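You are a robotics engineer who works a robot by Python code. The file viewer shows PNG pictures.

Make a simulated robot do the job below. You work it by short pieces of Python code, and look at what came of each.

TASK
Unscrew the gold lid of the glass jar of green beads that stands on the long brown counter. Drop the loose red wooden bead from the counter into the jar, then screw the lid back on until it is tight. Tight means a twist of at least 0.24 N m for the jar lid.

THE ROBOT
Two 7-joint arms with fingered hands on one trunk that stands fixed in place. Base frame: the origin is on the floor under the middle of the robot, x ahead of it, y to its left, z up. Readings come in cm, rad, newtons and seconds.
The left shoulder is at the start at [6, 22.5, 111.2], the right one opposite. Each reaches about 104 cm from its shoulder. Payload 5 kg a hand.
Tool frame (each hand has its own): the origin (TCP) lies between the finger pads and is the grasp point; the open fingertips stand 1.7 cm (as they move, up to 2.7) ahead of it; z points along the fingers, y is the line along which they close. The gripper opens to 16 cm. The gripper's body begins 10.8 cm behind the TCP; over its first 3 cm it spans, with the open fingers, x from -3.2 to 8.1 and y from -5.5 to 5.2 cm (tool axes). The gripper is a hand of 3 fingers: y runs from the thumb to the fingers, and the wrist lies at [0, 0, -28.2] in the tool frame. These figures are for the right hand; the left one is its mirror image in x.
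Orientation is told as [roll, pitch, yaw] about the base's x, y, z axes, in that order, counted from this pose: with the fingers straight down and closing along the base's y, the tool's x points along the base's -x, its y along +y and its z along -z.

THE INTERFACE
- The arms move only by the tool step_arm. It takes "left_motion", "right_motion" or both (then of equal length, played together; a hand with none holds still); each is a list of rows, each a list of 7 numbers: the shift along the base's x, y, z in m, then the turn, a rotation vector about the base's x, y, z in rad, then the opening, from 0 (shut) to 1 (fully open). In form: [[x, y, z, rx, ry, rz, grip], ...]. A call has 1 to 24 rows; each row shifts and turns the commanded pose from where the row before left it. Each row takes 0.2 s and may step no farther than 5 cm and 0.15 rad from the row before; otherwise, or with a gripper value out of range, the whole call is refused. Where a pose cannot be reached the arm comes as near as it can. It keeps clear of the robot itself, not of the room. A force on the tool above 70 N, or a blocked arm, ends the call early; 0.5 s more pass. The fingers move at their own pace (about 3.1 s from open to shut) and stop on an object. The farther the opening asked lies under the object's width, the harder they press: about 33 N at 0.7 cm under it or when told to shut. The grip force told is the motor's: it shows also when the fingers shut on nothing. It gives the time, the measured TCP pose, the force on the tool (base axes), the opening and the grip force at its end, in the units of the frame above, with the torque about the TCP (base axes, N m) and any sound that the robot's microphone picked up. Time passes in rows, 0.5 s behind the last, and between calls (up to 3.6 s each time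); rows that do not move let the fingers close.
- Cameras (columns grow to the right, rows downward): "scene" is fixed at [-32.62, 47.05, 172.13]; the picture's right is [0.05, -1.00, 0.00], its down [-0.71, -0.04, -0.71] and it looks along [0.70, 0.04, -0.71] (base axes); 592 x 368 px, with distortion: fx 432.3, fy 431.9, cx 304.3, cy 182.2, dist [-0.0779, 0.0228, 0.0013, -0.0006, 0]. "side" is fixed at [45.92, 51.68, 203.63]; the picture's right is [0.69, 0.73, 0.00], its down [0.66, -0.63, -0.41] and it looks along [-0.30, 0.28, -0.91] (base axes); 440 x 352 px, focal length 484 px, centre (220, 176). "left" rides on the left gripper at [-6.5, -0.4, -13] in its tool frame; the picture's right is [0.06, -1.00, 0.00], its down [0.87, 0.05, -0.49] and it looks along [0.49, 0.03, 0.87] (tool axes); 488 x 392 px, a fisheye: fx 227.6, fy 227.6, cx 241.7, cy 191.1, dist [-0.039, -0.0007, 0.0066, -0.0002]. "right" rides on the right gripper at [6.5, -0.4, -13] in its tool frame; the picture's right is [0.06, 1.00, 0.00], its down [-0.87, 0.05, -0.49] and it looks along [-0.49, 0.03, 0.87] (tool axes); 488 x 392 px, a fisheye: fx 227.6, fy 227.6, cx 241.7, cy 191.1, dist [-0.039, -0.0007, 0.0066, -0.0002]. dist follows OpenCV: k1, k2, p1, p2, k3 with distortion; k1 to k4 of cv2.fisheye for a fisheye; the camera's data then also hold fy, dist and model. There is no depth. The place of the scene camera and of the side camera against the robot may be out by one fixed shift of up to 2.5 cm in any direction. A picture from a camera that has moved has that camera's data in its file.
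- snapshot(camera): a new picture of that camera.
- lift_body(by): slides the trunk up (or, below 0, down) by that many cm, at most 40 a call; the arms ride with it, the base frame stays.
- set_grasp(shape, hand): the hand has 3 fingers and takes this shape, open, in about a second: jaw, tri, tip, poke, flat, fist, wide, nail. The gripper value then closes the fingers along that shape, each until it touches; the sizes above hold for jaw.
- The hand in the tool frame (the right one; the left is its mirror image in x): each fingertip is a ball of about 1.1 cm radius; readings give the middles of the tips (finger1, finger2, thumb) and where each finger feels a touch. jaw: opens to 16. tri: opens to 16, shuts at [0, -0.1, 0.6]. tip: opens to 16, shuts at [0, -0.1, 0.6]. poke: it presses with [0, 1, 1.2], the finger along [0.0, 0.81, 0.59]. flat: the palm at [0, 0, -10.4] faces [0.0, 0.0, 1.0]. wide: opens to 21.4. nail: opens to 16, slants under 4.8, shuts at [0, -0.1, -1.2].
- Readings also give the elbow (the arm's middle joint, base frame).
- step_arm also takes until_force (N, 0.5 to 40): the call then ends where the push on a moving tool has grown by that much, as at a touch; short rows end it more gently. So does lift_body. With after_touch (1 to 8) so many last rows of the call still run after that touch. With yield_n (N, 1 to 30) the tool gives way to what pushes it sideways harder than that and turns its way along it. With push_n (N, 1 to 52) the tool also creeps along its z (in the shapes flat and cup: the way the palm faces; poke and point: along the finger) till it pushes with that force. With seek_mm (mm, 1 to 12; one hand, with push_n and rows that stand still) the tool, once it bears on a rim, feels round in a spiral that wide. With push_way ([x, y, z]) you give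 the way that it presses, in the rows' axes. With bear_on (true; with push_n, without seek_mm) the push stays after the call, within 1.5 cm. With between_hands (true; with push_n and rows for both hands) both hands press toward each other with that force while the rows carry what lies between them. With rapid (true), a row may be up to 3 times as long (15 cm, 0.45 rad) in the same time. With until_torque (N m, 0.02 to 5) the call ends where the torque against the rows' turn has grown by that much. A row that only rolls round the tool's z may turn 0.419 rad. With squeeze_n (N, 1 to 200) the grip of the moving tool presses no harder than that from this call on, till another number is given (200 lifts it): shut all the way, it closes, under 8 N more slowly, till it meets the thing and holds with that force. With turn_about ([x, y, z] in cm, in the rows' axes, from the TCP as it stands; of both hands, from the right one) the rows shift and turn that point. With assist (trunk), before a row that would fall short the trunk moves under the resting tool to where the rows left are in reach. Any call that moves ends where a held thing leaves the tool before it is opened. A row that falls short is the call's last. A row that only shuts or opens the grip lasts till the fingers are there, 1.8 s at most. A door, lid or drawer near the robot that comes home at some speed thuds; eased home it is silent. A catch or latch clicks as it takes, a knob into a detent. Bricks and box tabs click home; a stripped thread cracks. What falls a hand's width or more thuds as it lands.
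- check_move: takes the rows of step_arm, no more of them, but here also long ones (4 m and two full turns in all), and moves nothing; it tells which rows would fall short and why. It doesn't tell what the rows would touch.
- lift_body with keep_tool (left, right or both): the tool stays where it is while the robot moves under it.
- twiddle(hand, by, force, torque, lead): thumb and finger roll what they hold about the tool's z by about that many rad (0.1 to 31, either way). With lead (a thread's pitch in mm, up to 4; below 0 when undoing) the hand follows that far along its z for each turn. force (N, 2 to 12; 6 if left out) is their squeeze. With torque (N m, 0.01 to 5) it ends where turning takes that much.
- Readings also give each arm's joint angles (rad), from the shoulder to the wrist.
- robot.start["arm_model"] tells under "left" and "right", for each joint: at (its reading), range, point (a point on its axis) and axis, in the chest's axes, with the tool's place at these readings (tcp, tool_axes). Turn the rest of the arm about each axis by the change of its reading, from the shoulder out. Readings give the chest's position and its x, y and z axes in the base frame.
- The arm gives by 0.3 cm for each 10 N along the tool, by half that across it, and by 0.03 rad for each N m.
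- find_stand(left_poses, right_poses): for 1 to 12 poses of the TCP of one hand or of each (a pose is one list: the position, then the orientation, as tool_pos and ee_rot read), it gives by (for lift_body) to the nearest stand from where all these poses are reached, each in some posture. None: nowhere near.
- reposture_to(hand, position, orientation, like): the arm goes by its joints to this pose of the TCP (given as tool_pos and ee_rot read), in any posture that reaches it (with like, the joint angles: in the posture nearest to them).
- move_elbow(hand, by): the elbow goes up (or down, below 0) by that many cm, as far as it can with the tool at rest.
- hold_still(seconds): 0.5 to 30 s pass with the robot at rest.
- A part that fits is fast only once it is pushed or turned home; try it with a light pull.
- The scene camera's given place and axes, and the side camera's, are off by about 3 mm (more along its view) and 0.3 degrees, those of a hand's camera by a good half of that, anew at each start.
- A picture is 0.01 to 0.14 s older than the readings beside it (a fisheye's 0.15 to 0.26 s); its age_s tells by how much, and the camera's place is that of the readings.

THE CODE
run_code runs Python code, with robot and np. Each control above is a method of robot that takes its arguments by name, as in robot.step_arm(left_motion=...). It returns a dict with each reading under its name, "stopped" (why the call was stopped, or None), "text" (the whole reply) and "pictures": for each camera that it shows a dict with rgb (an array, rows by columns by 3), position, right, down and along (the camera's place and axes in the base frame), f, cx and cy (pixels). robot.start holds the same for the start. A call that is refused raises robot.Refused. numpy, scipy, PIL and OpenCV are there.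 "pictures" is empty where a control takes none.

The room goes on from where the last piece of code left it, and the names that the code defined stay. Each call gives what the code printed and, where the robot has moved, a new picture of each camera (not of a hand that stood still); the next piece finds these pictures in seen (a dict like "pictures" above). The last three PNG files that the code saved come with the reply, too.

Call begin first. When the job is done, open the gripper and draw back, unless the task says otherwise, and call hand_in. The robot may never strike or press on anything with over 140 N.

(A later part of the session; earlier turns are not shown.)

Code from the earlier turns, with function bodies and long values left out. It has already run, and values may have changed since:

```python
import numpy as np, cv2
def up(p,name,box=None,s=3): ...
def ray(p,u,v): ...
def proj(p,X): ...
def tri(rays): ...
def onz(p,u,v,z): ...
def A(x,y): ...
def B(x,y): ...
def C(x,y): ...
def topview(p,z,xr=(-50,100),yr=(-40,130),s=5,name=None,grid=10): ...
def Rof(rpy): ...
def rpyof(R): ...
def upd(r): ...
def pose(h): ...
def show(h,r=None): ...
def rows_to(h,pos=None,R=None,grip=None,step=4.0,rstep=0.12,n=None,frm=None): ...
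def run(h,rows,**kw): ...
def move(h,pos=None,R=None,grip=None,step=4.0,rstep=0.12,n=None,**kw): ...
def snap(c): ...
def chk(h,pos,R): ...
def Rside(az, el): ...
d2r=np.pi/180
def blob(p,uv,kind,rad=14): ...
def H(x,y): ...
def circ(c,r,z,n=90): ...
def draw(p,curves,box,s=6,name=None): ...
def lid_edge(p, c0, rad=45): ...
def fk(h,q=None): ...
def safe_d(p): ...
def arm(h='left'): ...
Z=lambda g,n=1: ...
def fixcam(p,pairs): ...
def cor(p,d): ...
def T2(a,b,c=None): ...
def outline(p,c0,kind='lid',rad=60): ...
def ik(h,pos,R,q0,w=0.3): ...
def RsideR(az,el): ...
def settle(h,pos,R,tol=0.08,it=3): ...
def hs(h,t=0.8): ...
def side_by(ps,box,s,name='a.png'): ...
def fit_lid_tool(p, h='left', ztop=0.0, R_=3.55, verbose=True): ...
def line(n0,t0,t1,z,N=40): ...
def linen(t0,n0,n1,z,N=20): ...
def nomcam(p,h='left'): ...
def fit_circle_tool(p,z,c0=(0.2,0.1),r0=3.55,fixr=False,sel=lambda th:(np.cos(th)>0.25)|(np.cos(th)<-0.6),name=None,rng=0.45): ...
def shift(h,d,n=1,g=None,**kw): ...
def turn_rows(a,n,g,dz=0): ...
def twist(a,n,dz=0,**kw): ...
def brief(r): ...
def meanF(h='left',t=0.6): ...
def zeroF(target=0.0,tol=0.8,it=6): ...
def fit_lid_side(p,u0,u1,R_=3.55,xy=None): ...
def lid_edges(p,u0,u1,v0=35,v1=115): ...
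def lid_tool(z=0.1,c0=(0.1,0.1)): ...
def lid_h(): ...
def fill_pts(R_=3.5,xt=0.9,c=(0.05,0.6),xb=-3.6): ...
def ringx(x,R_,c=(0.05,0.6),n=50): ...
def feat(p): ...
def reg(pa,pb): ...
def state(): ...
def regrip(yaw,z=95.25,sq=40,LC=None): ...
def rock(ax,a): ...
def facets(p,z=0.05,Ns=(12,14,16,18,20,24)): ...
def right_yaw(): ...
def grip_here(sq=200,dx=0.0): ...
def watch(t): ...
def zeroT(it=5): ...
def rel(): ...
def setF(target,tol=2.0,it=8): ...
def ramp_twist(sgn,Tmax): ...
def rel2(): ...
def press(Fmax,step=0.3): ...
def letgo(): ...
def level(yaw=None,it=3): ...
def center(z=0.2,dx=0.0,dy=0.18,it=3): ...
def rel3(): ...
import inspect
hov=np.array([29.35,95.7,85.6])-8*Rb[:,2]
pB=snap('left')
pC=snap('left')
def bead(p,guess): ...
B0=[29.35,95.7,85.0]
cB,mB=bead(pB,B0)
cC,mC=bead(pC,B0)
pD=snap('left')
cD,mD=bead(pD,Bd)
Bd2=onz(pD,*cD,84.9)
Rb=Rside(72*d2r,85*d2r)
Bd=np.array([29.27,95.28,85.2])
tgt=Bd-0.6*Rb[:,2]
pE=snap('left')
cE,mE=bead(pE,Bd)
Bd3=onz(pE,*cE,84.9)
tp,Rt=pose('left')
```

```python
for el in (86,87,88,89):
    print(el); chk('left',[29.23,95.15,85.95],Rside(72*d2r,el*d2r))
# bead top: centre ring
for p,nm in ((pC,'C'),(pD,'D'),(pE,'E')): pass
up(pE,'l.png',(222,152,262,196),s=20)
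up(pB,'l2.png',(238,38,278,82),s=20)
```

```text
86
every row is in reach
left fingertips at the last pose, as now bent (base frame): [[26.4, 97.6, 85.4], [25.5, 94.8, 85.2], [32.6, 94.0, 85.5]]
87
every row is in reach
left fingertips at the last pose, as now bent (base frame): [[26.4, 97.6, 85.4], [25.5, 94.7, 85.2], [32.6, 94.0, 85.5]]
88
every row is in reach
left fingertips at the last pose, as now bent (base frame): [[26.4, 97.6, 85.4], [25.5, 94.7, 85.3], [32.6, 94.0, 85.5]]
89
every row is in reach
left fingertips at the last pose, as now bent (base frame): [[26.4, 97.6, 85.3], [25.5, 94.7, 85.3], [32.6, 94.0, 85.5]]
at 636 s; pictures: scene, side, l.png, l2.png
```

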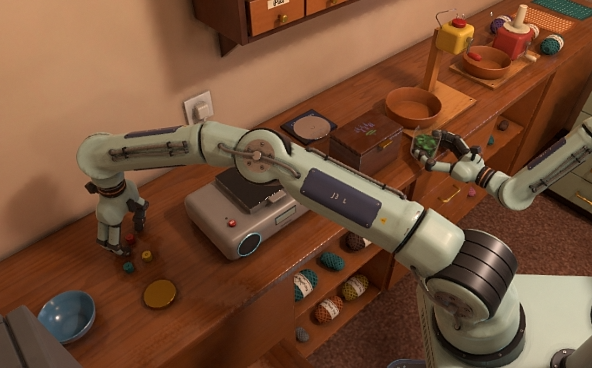

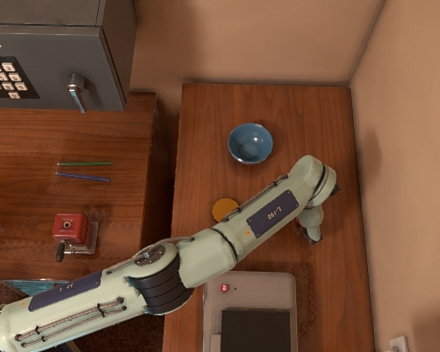

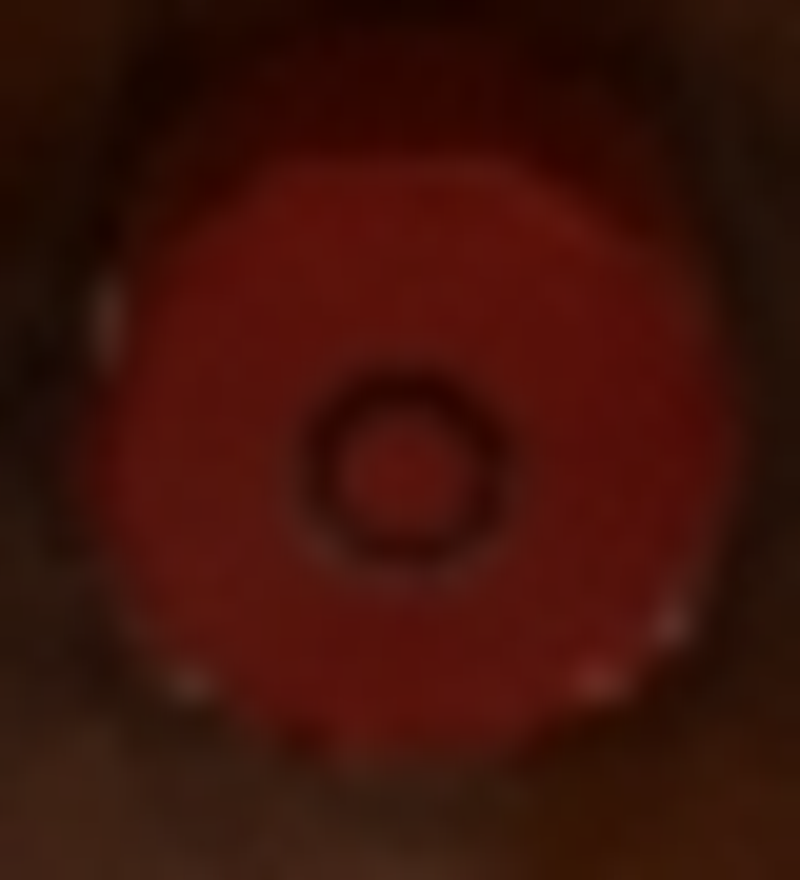

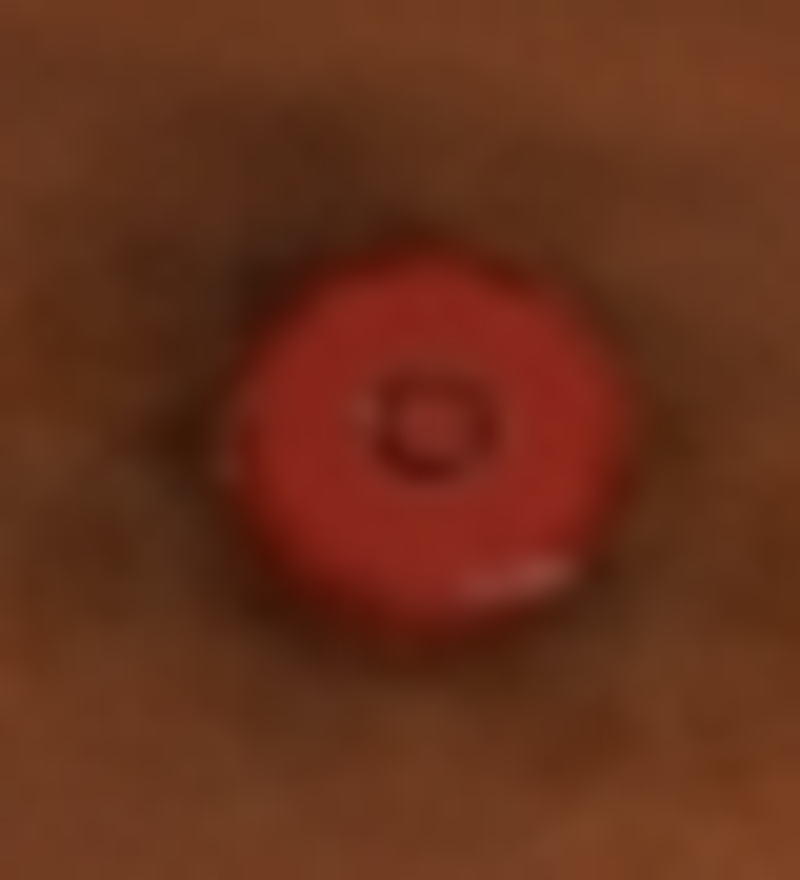

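```python
X,res=tri([ray(pE,241.75,175.1),ray(pB,259.15,58.7)]); print(X,res, onz(pE,241.75,175.1,85.7))
Rb=Rside(72*d2r,88*d2r)
shift('left',[0,0,0.4],1)
tp,Rt=pose('left')
r=move('left',[tp[0]+0.02,tp[1]+0.05,86.4],Rb,n=3); hs('left',0.8); arm()
pF=snap('left'); cF,mF=bead(pF,Bd); Bd4=onz(pF,*cF,84.9); tp,Rt=pose('left'); print(cF,Bd4,'in tool',Rt.T@(Bd4-tp))
r=shift('left',[0,0,-0.8],5,until_force=1.5); hs('left',0.8)
pF=snap('left'); cF,mF=bead(pF,Bd); Bd4=onz(pF,*cF,84.9); tp,Rt=pose('left'); print(cF,Bd4,'in tool',Rt.T@(Bd4-tp))
up(pF,'l.png',(150,90,350,250),s=5)
```

```text
[29.29438847 95.33761585 85.70271241] [0.01, 0.01] [29.28492597 95.34294572 85.7       ]
left t 637.4 pos [29.35, 95.29, 86.66] rot [0.0, -0.031, 1.256] F [-0.6, 0.1, 0.5] T [0.02, -0.01, 0.02] w 4.91 gf 0.1 stop None
left t 638.2 pos [29.31, 95.02, 86.75] rot [0.0, -0.031, 1.256] F [0.3, -0.4, 0.2] T [-0.02, -0.03, -0.02] w 4.91 gf 0.2 stop None
   meanF [-0.08, -0.06, 0.32] tips [[-1.47, 3.46, 0.52], [1.59, 3.5, 0.62], [0.0, -3.6, 0.42]] touch None
  q [1.056, 1.077, -1.018, 0.419, 0.307, 1.731, 0.867] elbow [20.77, 59.6, 115.62] safe_d 36.6 chest [0.07, 0.01, 110.96]
[241.37123746 170.45652174] [29.30360198 95.23247508 84.9       ] in tool [-0.14261604  0.07187075  1.8553118 ]
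left t 641.0 pos [29.31, 95.14, 85.91] rot [0.0, -0.031, 1.256] F [0.3, 0.9, 1.1] T [-0.01, 0.03, 0.01] w 4.87 gf 0.1 stop None
   meanF [0.0, 0.25, 1.07] tips [[-1.47, 3.46, 0.52], [1.52, 3.41, 0.63], [0.0, -3.6, 0.42]] touch [None, [2.07, 3.44, 1.89], None]
[241.02507837 174.78369906] [29.20165425 95.05003692 84.9       ] in tool [0.15033633 0.07516696 1.00582358]
at 641 s; pictures: scene, left, side, l.png
```

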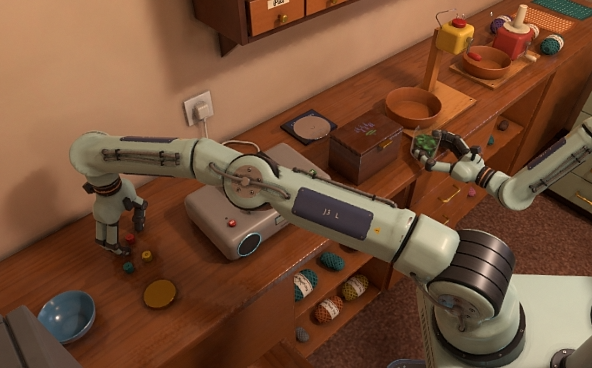

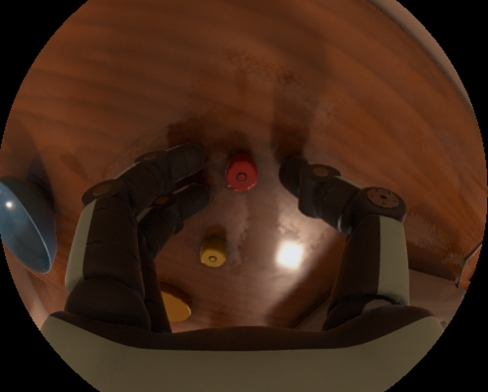

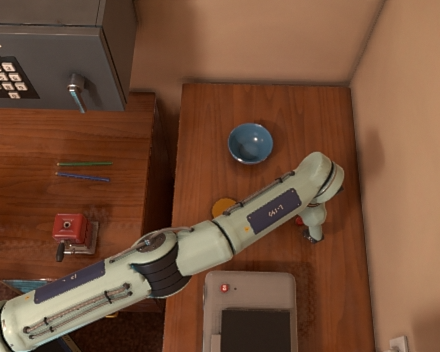

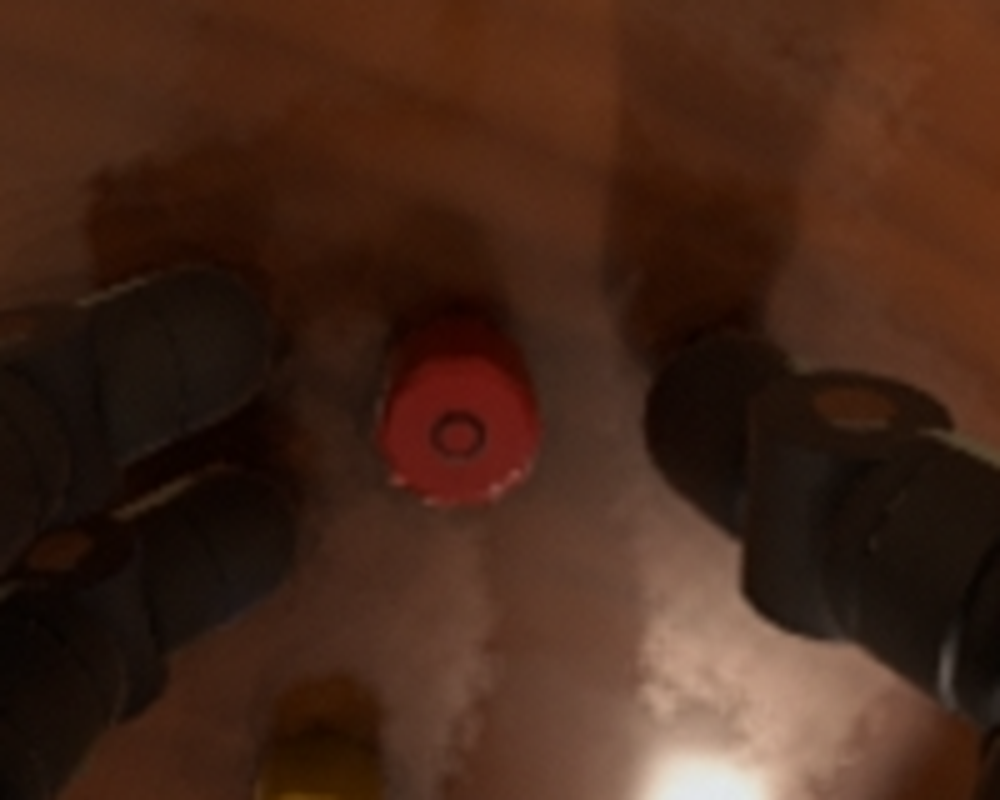

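```python
shift('left',[0,0,0.04],1)
run('left',Z(0.2,2),squeeze_n=5); show('left')
run('left',Z(0.0,4),squeeze_n=5); hs('left',0.8)
pG=snap('left'); up(pG,'l.png',(150,90,350,250),s=5)
```

```text
left t 642.6 pos [29.34, 95.17, 85.86] rot [0.0, -0.031, 1.256] F [-0.3, -0.3, -0.1] T [-0.02, -0.02, -0.02] w 3.18 gf 0.0 stop None
left t 645.3 pos [29.33, 95.18, 85.89] rot [0.0, -0.031, 1.256] F [1.1, -0.1, 0.3] T [0.0, -0.01, 0.0] w 1.11 gf 5.3 stop None
   meanF [0.36, -0.16, 0.3] tips [[-1.5, 1.58, 0.64], [1.48, 1.49, 0.55], [0.03, -1.72, 0.41]] touch [[-0.86, 0.95, 0.65], [0.92, 0.85, 0.55], [0.02, -0.68, 0.47]]
at 645 s; pictures: scene, left, side, l.png
```

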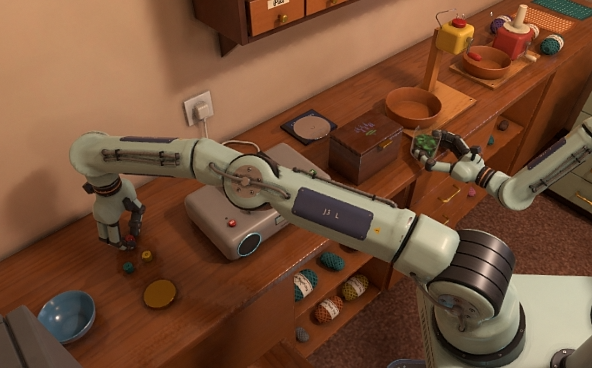

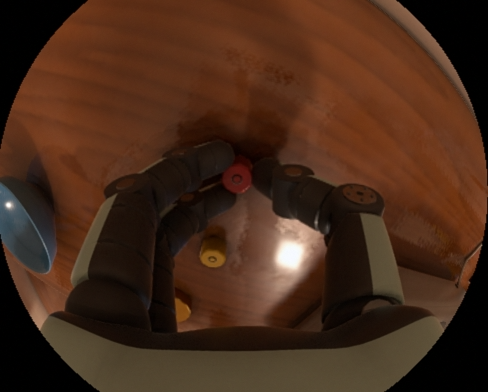

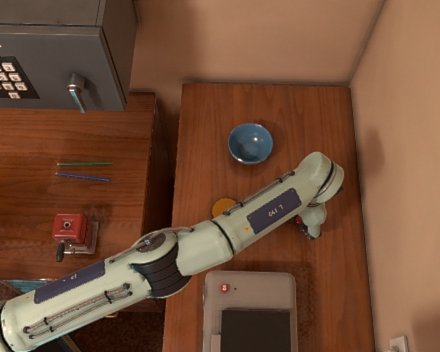

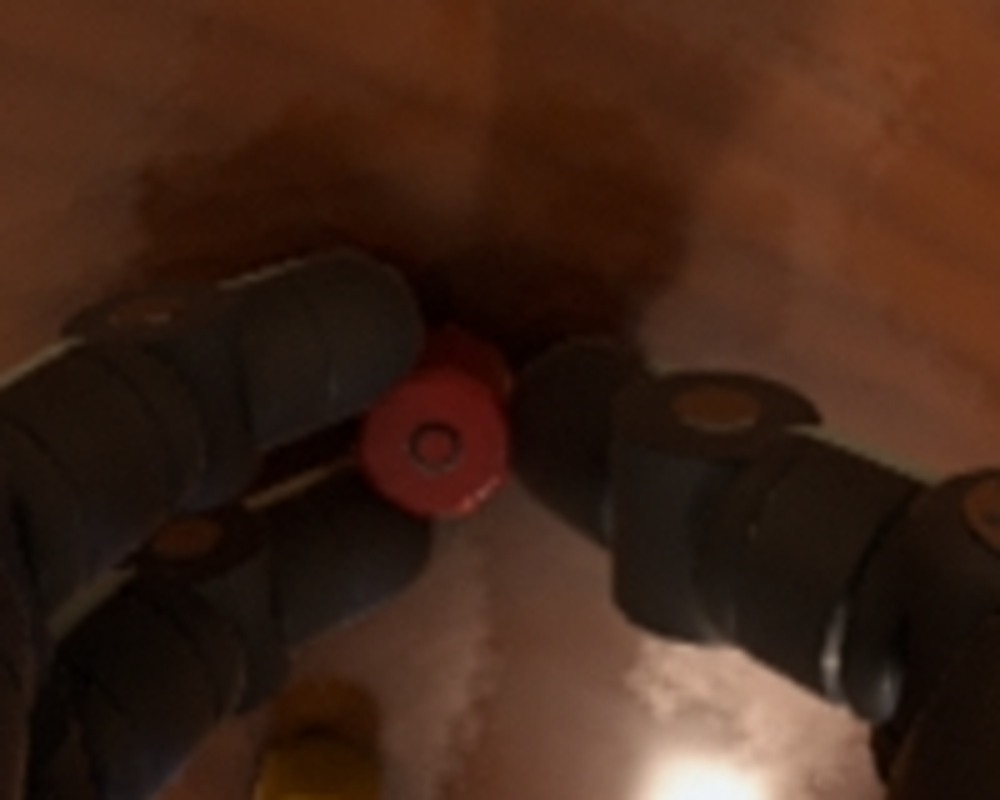

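```python
r=shift('left',[-0.05,-0.15,0.9],3); hs('left',0.8)
pH=snap('left'); hs('left',2.0); pI=snap('left')
side_by([pG,pH,pI],(205,140,275,210),6,'l.png')
for p in (pG,pH,pI): print(blob(p,(237,177),'red',25)[0])
```

```text
left t 647.0 pos [29.14, 94.99, 86.81] rot [0.0, -0.031, 1.256] F [-0.1, -0.4, -0.4] T [-0.01, -0.01, 0.02] w 1.1 gf 5.1 stop None
   meanF [-0.19, -0.33, 0.1] tips [[-1.5, 1.58, 0.64], [1.48, 1.49, 0.55], [0.03, -1.72, 0.41]] touch [[-0.91, 0.94, 0.55], [0.91, 0.86, 0.54], [-0.01, -0.71, 0.5]]
left t 649.0 pos [29.14, 94.99, 86.81] rot [0.0, -0.031, 1.256] F [-0.1, 0.8, 0.5] T [0.02, 0.01, 0.01] w 1.1 gf 4.9 stop None
   meanF [-0.01, -0.03, 0.03] tips [[-1.5, 1.58, 0.64], [1.48, 1.49, 0.55], [0.03, -1.72, 0.41]] touch [[-0.92, 0.93, 0.58], [0.93, 0.89, 0.59], [0.0, -0.72, 0.51]]
[239.53846154 175.68531469]
[242.02403846 174.90384615]
[240.16593886 173.31441048]
at 649 s; pictures: scene, left, side, l.png
```

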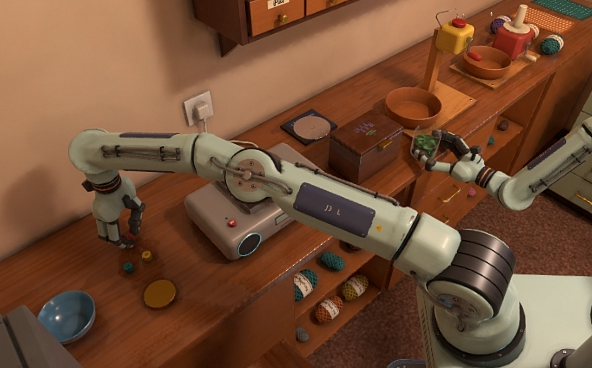

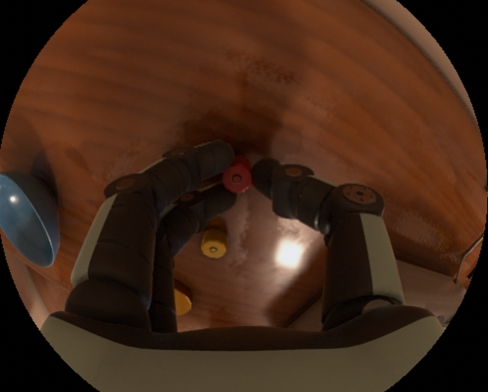

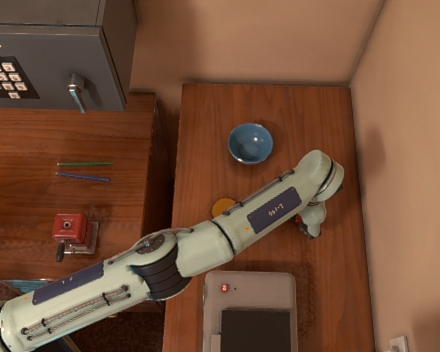

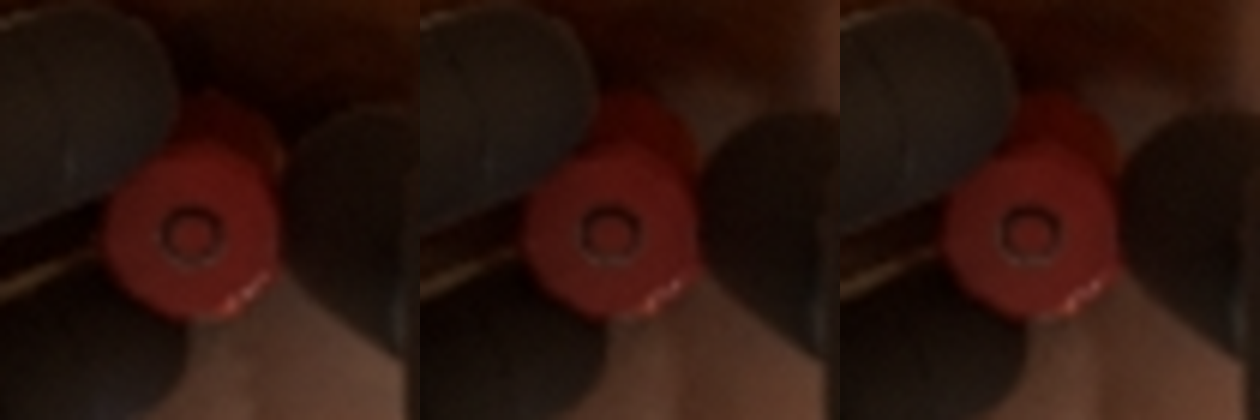

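```python
r=move('left',[28.3,92.5,93],Rside(72*d2r,87*d2r),step=1.5)
if not r['stopped']: r=move('left',[27,80,106],Rof([0,0,1.1]),step=2.5)
hs('left',0.6); arm(); pJ=snap('left'); print(blob(pJ,(237,177),'red',25)[0])
chk('left',[41.5,52,107],Rof([0,0,0.6]))
side_by([pI,pJ],(205,140,275,210),6,'l.png')
```

```text
left t 650.4 pos [28.41, 92.38, 93.07] rot [-0.001, -0.056, 1.253] F [0.3, -0.1, 0.0] T [0.03, 0.02, 0.03] w 1.1 gf 5.0 stop None
left t 652.5 pos [26.73, 80.21, 105.83] rot [0.0, 0.005, 1.099] F [0.9, 0.8, -0.4] T [-0.04, 0.0, 0.0] w 1.1 gf 4.7 stop None
left t 653.1 pos [26.71, 80.19, 105.85] rot [0.0, 0.006, 1.099] F [-0.2, 0.4, 0.0] T [0.03, 0.04, -0.01] w 1.1 gf 4.4 stop None
   meanF [-0.02, 0.21, 0.02] tips [[-1.5, 1.58, 0.64], [1.48, 1.49, 0.55], [0.03, -1.72, 0.41]] touch [[-0.86, 0.9, 0.57], [0.9, 0.87, 0.58], [-0.02, -0.69, 0.55]]
  q [0.414, 0.513, -1.218, 1.257, -0.009, 1.592, 0.672] elbow [23.98, 45.31, 139.29] safe_d 48.7 chest [0.07, 0.0, 111.0]
[241.64044944 160.83146067]
every row is in reach
left fingertips at the last pose, as now bent (base frame): [[42.1, 54.0, 106.6], [39.6, 52.3, 106.6], [42.6, 50.5, 106.8]]
at 653 s; pictures: scene, left, side, l.png
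```

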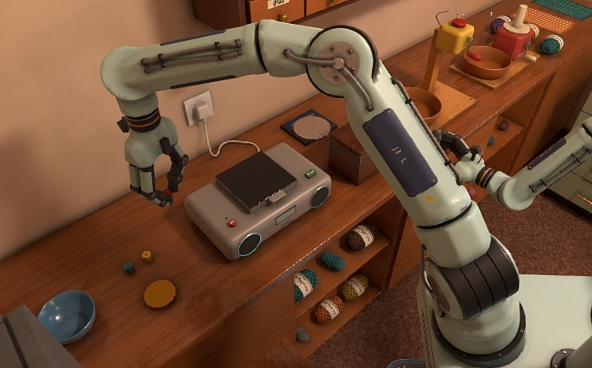

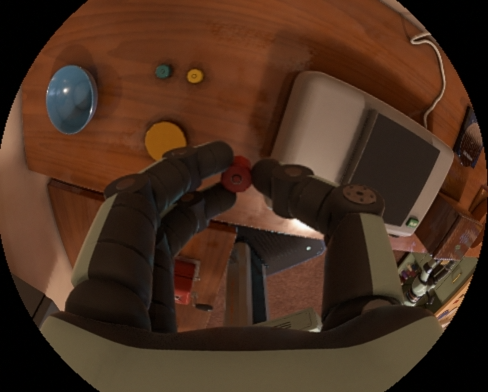

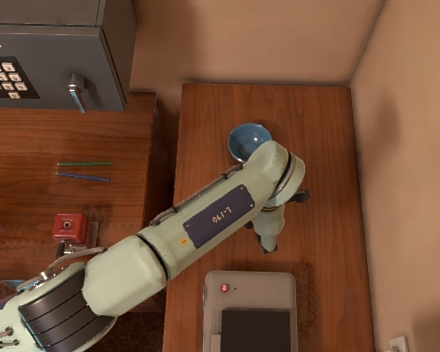

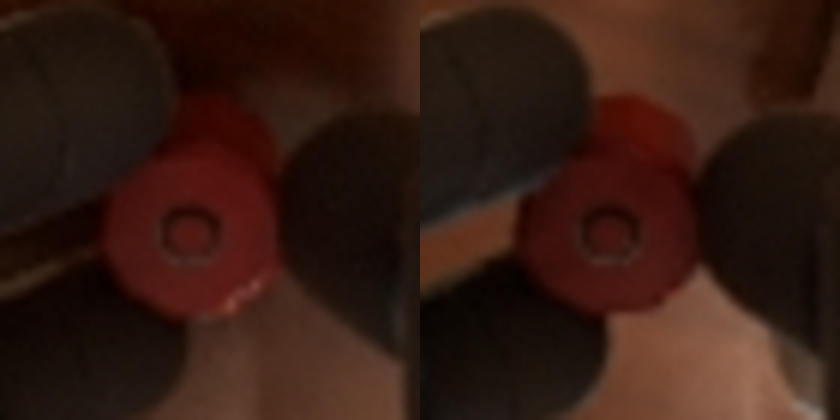

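```python
r=move('left',[45,53,106.5],Rof([0,0,0.7]),step=2.5)
if not r['stopped']: r=move('left',[66.5,19,106],Rof([0,0,0.2]),step=2.5)
hs('both',0.8); arm(); pK=snap('left'); prr=snap('right')
side_by([pI,pK],(205,140,275,210),6,'l2.png')
up(pK,'l.png',(140,60,340,260),s=5)
```

```text
left t 656.4 pos [45.18, 53.02, 106.66] rot [0.003, 0.002, 0.7] F [-0.4, 0.8, -0.3] T [-0.05, -0.01, -0.03] w 1.12 gf 4.7 stop None
left t 660.4 pos [66.57, 18.94, 105.88] rot [-0.002, -0.005, 0.205] F [-0.7, 0.6, 0.0] T [-0.01, -0.03, 0.0] w 1.12 gf 4.6 stop None
left t 661.2 pos [66.58, 18.95, 105.86] rot [-0.003, -0.007, 0.198] F [-0.2, 0.8, -0.2] T [-0.03, 0.02, 0.01] w 1.12 gf 5.6 stop None
   meanF [-0.35, -0.04, -0.12] tips [[-1.5, 1.58, 0.64], [1.48, 1.49, 0.55], [0.03, -1.72, 0.41]] touch [[-0.87, 0.94, 0.57], [0.94, 0.9, 0.58], [0.03, -0.58, 0.53]]
right t 661.2 pos [66.63, 16.09, 87.88] rot [-0.808, 1.561, -3.129] F [0.2, -0.1, 0.8] T [0.01, -0.03, 0.01] w 7.2 gf 7.6 stop None
   meanF [-0.37, 0.36, 0.68] tips [[1.52, 4.52, 0.62], [-1.53, 4.66, 0.55], [0.02, -4.76, 0.45]] touch [[1.31, 3.7, 0.59], [-1.56, 3.98, 0.6], [0.01, -3.92, 0.52]]
  q [-0.726, 0.852, -1.025, 1.304, -0.077, 1.52, 1.134] elbow [31.62, 13.73, 140.68] safe_d 76.0 chest [0.04, 0.03, 110.82]
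at 661 s; pictures: scene, left, side, l2.png, l.png
```

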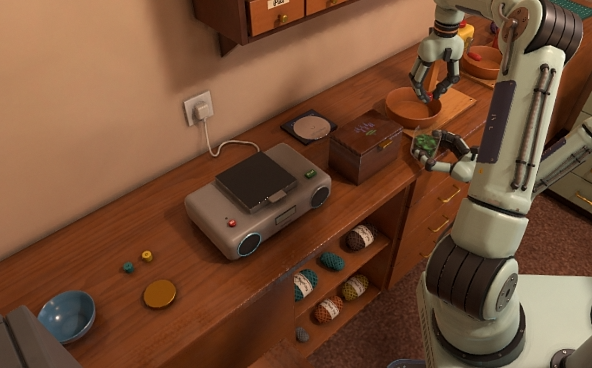

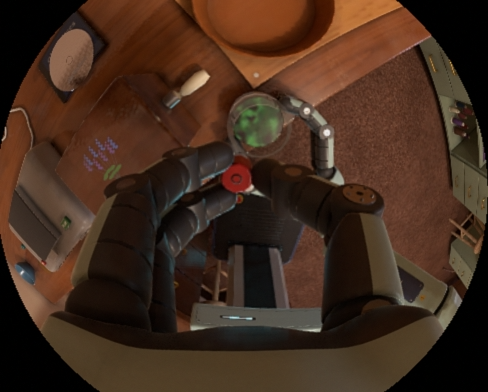

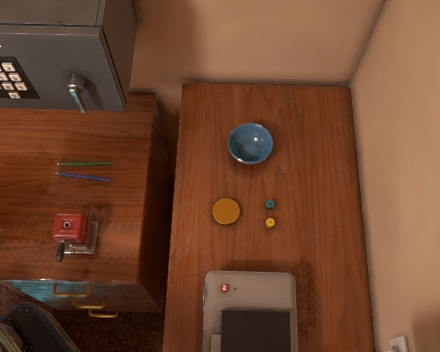

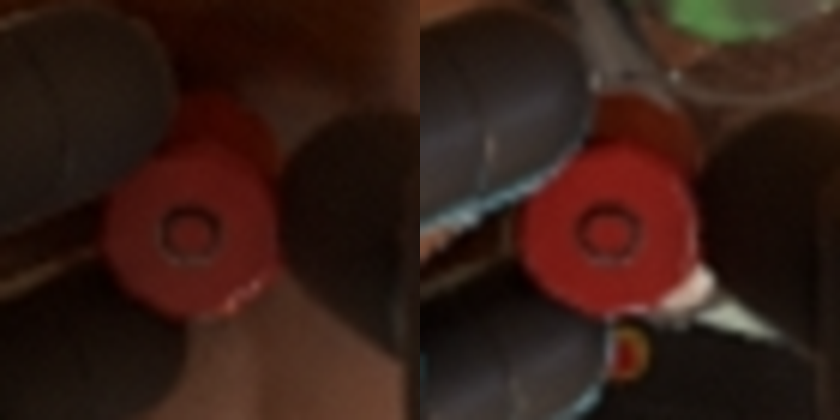

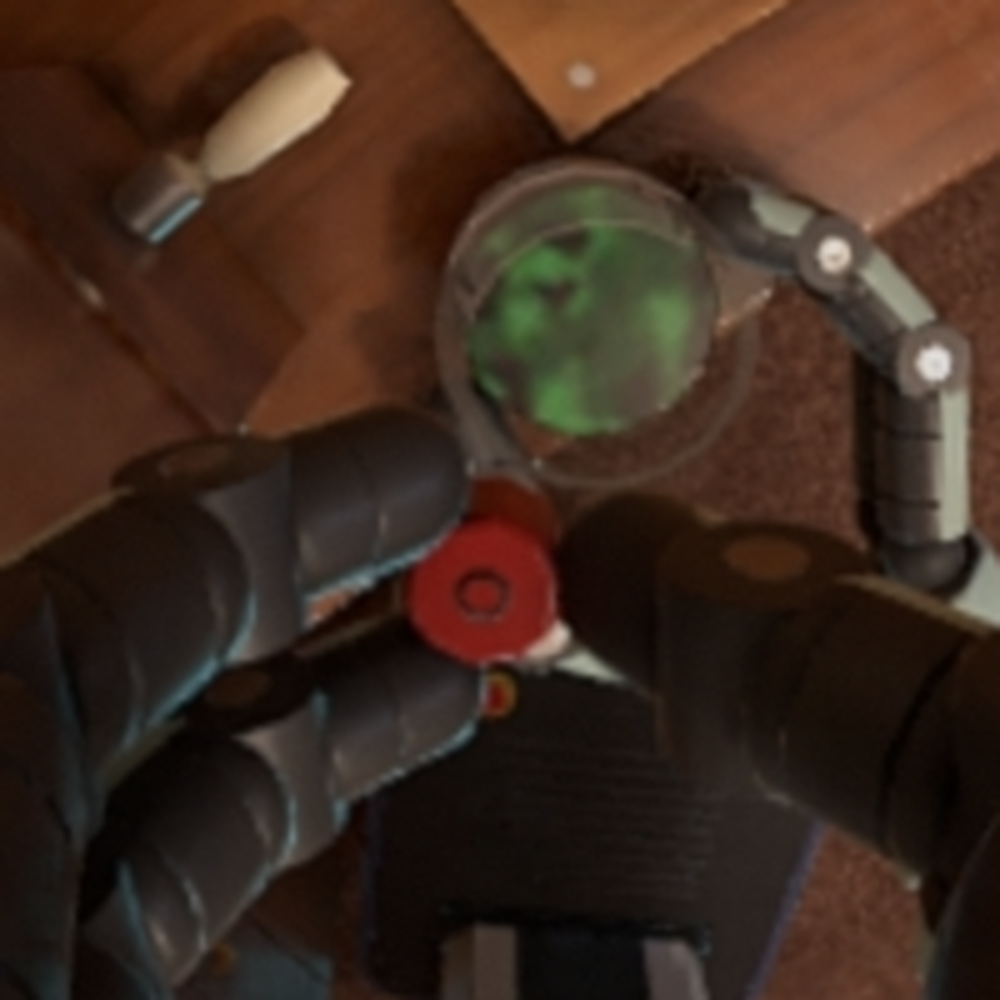

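```python
def fitc(P):
    A=np.c_[2*P[:,0],2*P[:,1],np.ones(len(P))]; s=np.linalg.lstsq(A,(P[:,:2]**2).sum(1),rcond=None)[0]
    r=np.sqrt(s[2]+s[0]**2+s[1]**2); return s[:2],r,np.hypot(P[:,0]-s[0],P[:,1]-s[1])-r
pts=np.array([(600,220),(753,340),(600,487),(690,245),(715,440),(530,468),(500,270)],float)/5+[140,60]-0.5
for z in (94.2,94.4,94.6):
    P=np.array([onz(pK,u,v,z) for u,v in pts]); print(z,fitc(P))
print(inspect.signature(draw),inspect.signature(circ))
c,rr,_=fitc(np.array([onz(pK,u,v,94.4) for u,v in pts]))
RIM=np.array([*c,94.4])
up(prr,'r.png',(120,60,380,300),s=4)
```

```text
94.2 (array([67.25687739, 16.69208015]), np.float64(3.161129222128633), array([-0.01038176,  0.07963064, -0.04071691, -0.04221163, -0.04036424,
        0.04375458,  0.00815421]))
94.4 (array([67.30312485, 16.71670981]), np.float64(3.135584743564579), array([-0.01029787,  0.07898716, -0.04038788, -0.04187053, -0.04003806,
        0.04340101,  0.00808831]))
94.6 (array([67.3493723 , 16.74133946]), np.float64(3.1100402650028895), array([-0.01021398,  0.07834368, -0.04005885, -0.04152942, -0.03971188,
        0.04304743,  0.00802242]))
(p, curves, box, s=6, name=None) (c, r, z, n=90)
at 661 s; pictures: r.png
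```

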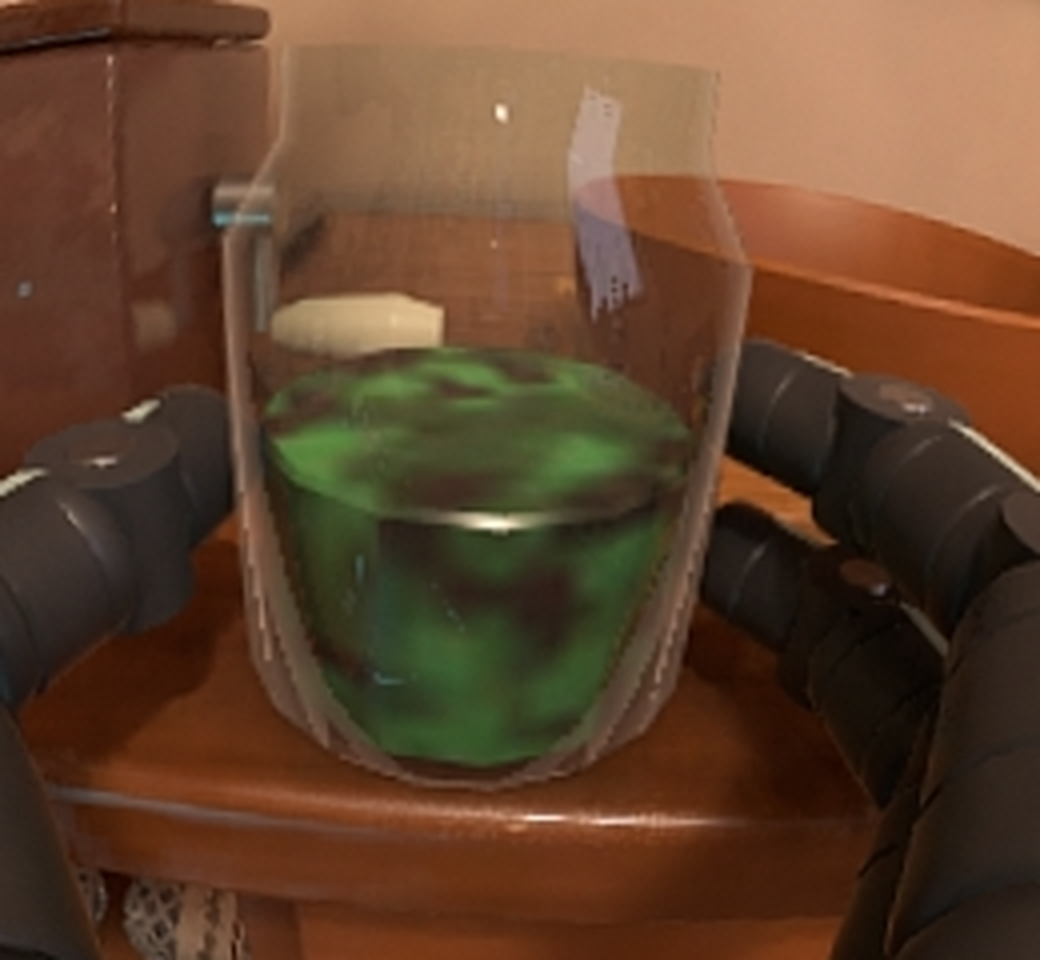

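```python
Rt=Rof([0,0,0.2])
tg=np.array([67.3,16.62,99.5])-Rt@np.array([0,0.25,0])
r=move('left',tg,Rt,step=2); hs('left',0.6)
tp,_=pose('left')
r=shift('left',[tg[0]-tp[0],tg[1]-tp[1],96.8-tp[2]],6,until_force=3); hs('both',0.8)
pL=snap('left'); prr2=snap('right')
draw(pL,[circ([67.3,16.62],3.12,94.4)],(170,100,320,250),6,'l.png')
up(prr2,'r.png',(150,10,350,210),s=5)
```

```text
left t 662.4 pos [67.32, 16.26, 99.59] rot [0.0, 0.001, 0.203] F [-0.2, -0.3, 0.1] T [-0.01, 0.01, 0.02] w 1.12 gf 5.1 stop None
left t 663.0 pos [67.36, 16.27, 99.63] rot [0.0, -0.001, 0.203] F [0.5, 0.3, 0.2] T [-0.01, -0.02, 0.0] w 1.12 gf 5.0 stop None
   meanF [-0.11, -0.33, 0.13] tips [[-1.5, 1.58, 0.64], [1.48, 1.49, 0.55], [0.03, -1.72, 0.41]] touch [[-0.91, 0.95, 0.62], [0.94, 0.82, 0.61], [0.12, -0.61, 0.47]]
left t 665.4 pos [67.27, 16.33, 96.97] rot [0.0, -0.001, 0.203] F [-0.2, 0.4, 0.6] T [0.0, 0.04, -0.01] w 1.09 gf 4.9 stop None
   meanF [-0.06, 0.25, -0.15] tips [[-1.5, 1.58, 0.64], [1.48, 1.49, 0.55], [0.03, -1.72, 0.41]] touch [[-0.89, 0.85, 0.54], [0.87, 0.86, 0.59], [-0.03, -0.78, 0.51]]
right t 665.4 pos [66.63, 16.09, 87.88] rot [-0.808, 1.561, -3.128] F [-0.4, 0.0, 0.7] T [-0.04, -0.04, 0.01] w 7.2 gf 7.8 stop None
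   meanF [-0.1, 0.15, 0.54] tips [[1.52, 4.52, 0.62], [-1.53, 4.66, 0.55], [0.02, -4.76, 0.45]] touch [[1.25, 3.66, 0.6], [-1.5, 3.92, 0.62], [0.05, -3.85, 0.53]]
at 665 s; pictures: scene, left, side, l.png, r.png
```

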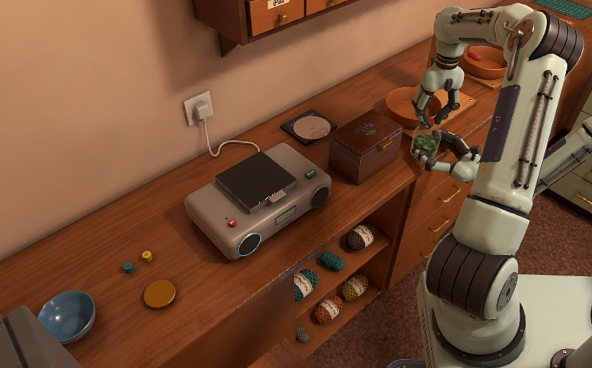

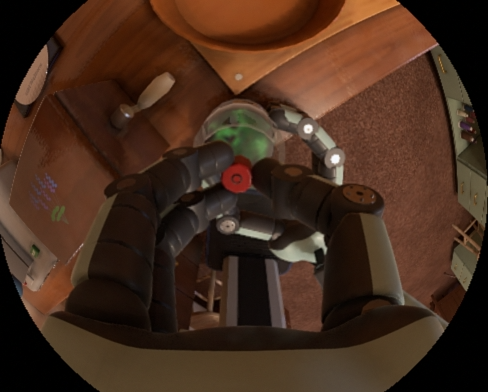

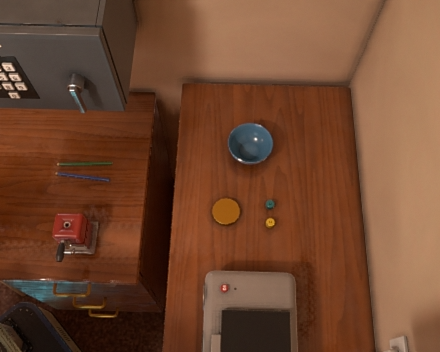

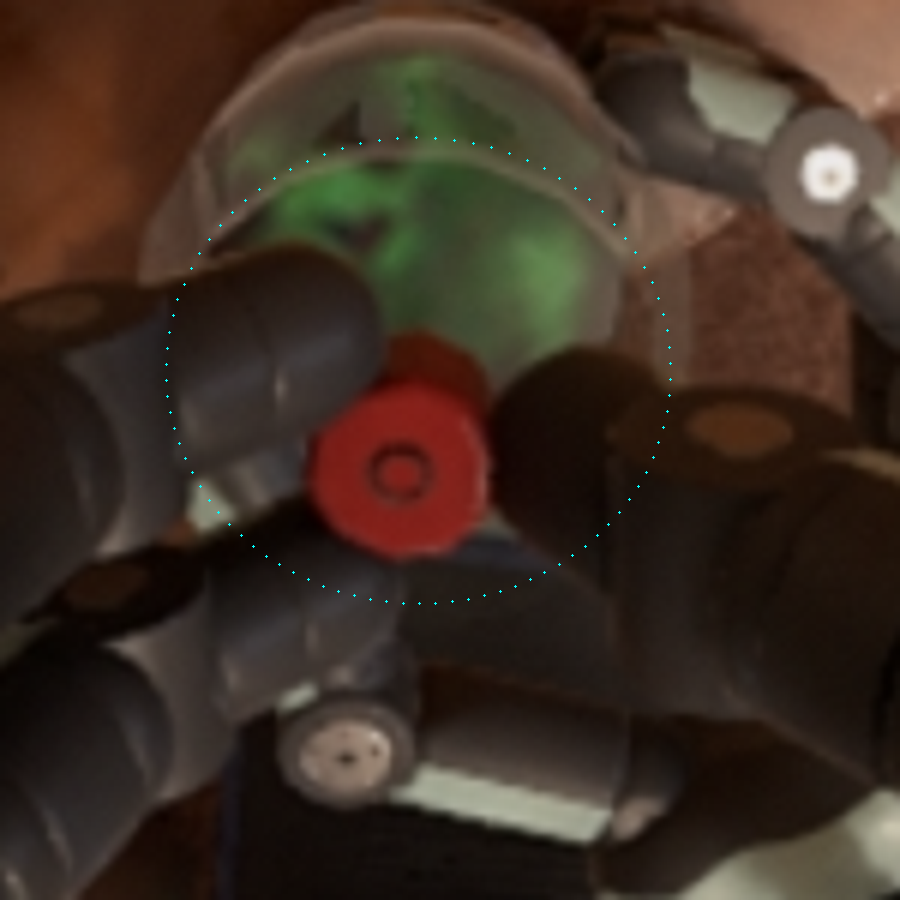

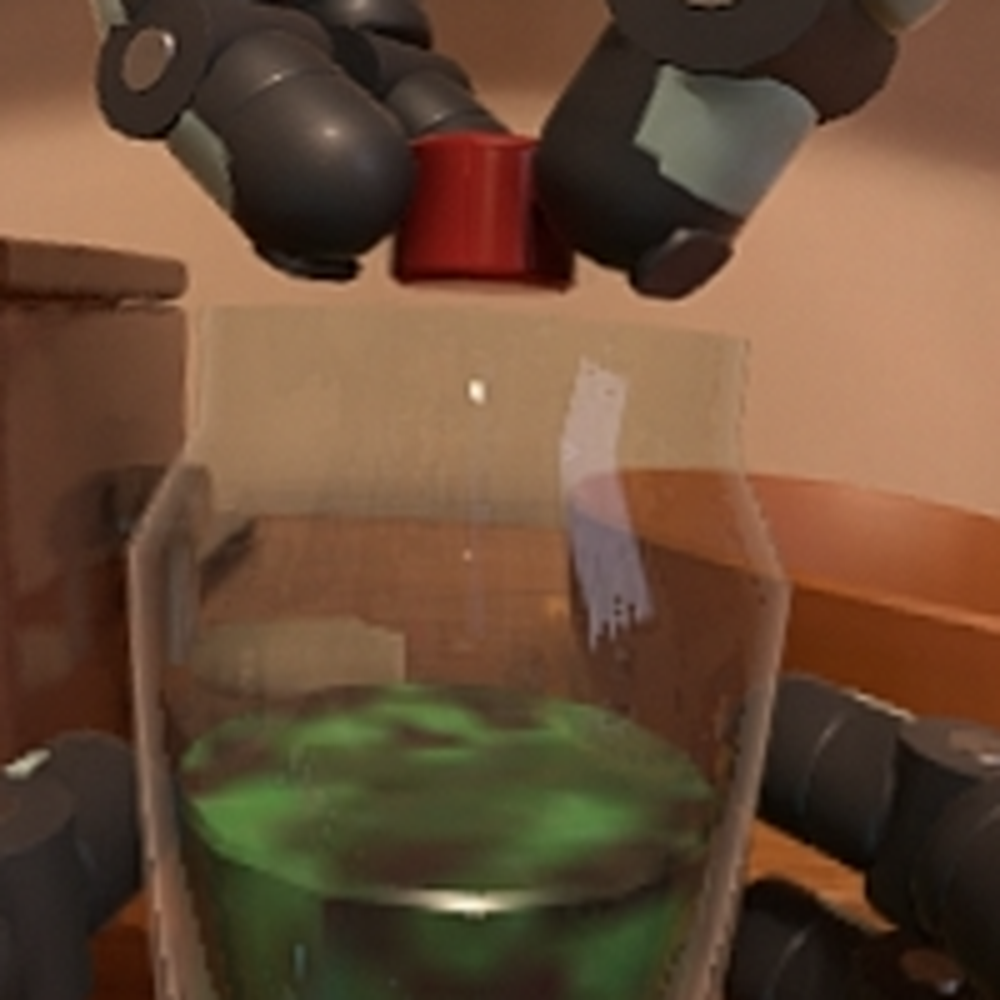

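```python
r=run('left',Z(0.18,3)); brief(r); print([l for l in r['text'].split('\n') if 'sound' in l or 'hear' in l or 'left the' in l])
r=hs('both',1.0)
prr3=snap('right'); up(prr3,'r.png',(120,10,380,300),s=4)
r=shift('left',[0,0,6],3); hs('left',0.8); pM=snap('left'); up(pM,'l.png',(170,80,320,230),6)
```

```text
yaw 0.203 z 96.97 q7 1.19 LF [-0.2, 0.1, -0.6] LT [0.0, -0.02, 0.02] RF [0.0, 0.5, 0.9] RT [-0.03, -0.02, 0.01] w 2.92 7.2 None []
[]
left t 668.2 pos [67.27, 16.33, 96.97] rot [0.0, -0.001, 0.203] F [0.3, -0.1, 0.0] T [0.0, 0.05, -0.02] w 2.92 gf 0.1 stop None
   meanF [0.06, 0.13, -0.03] tips [[-1.48, 2.49, 0.63], [1.43, 2.49, 0.61], [0.02, -2.65, 0.45]] touch None
right t 668.2 pos [66.63, 16.09, 87.88] rot [-0.806, 1.563, -3.127] F [-0.5, 0.3, 0.5] T [-0.02, -0.06, -0.02] w 7.2 gf 8.2 stop None
   meanF [-0.46, 0.1, 0.49] tips [[1.52, 4.52, 0.62], [-1.53, 4.66, 0.55], [0.02, -4.76, 0.45]] touch [[1.27, 3.75, 0.55], [-1.52, 3.9, 0.65], [0.04, -3.89, 0.49]]
left t 670.1 pos [67.25, 16.44, 102.94] rot [0.0, -0.001, 0.203] F [-0.8, 0.5, 1.5] T [0.0, -0.02, 0.01] w 2.93 gf 0.1 stop None
   meanF [-0.19, -0.18, -0.13] tips [[-1.48, 2.49, 0.63], [1.43, 2.49, 0.61], [0.02, -2.65, 0.45]] touch None
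at 670 s; pictures: scene, left, side, r.png, l.png
```

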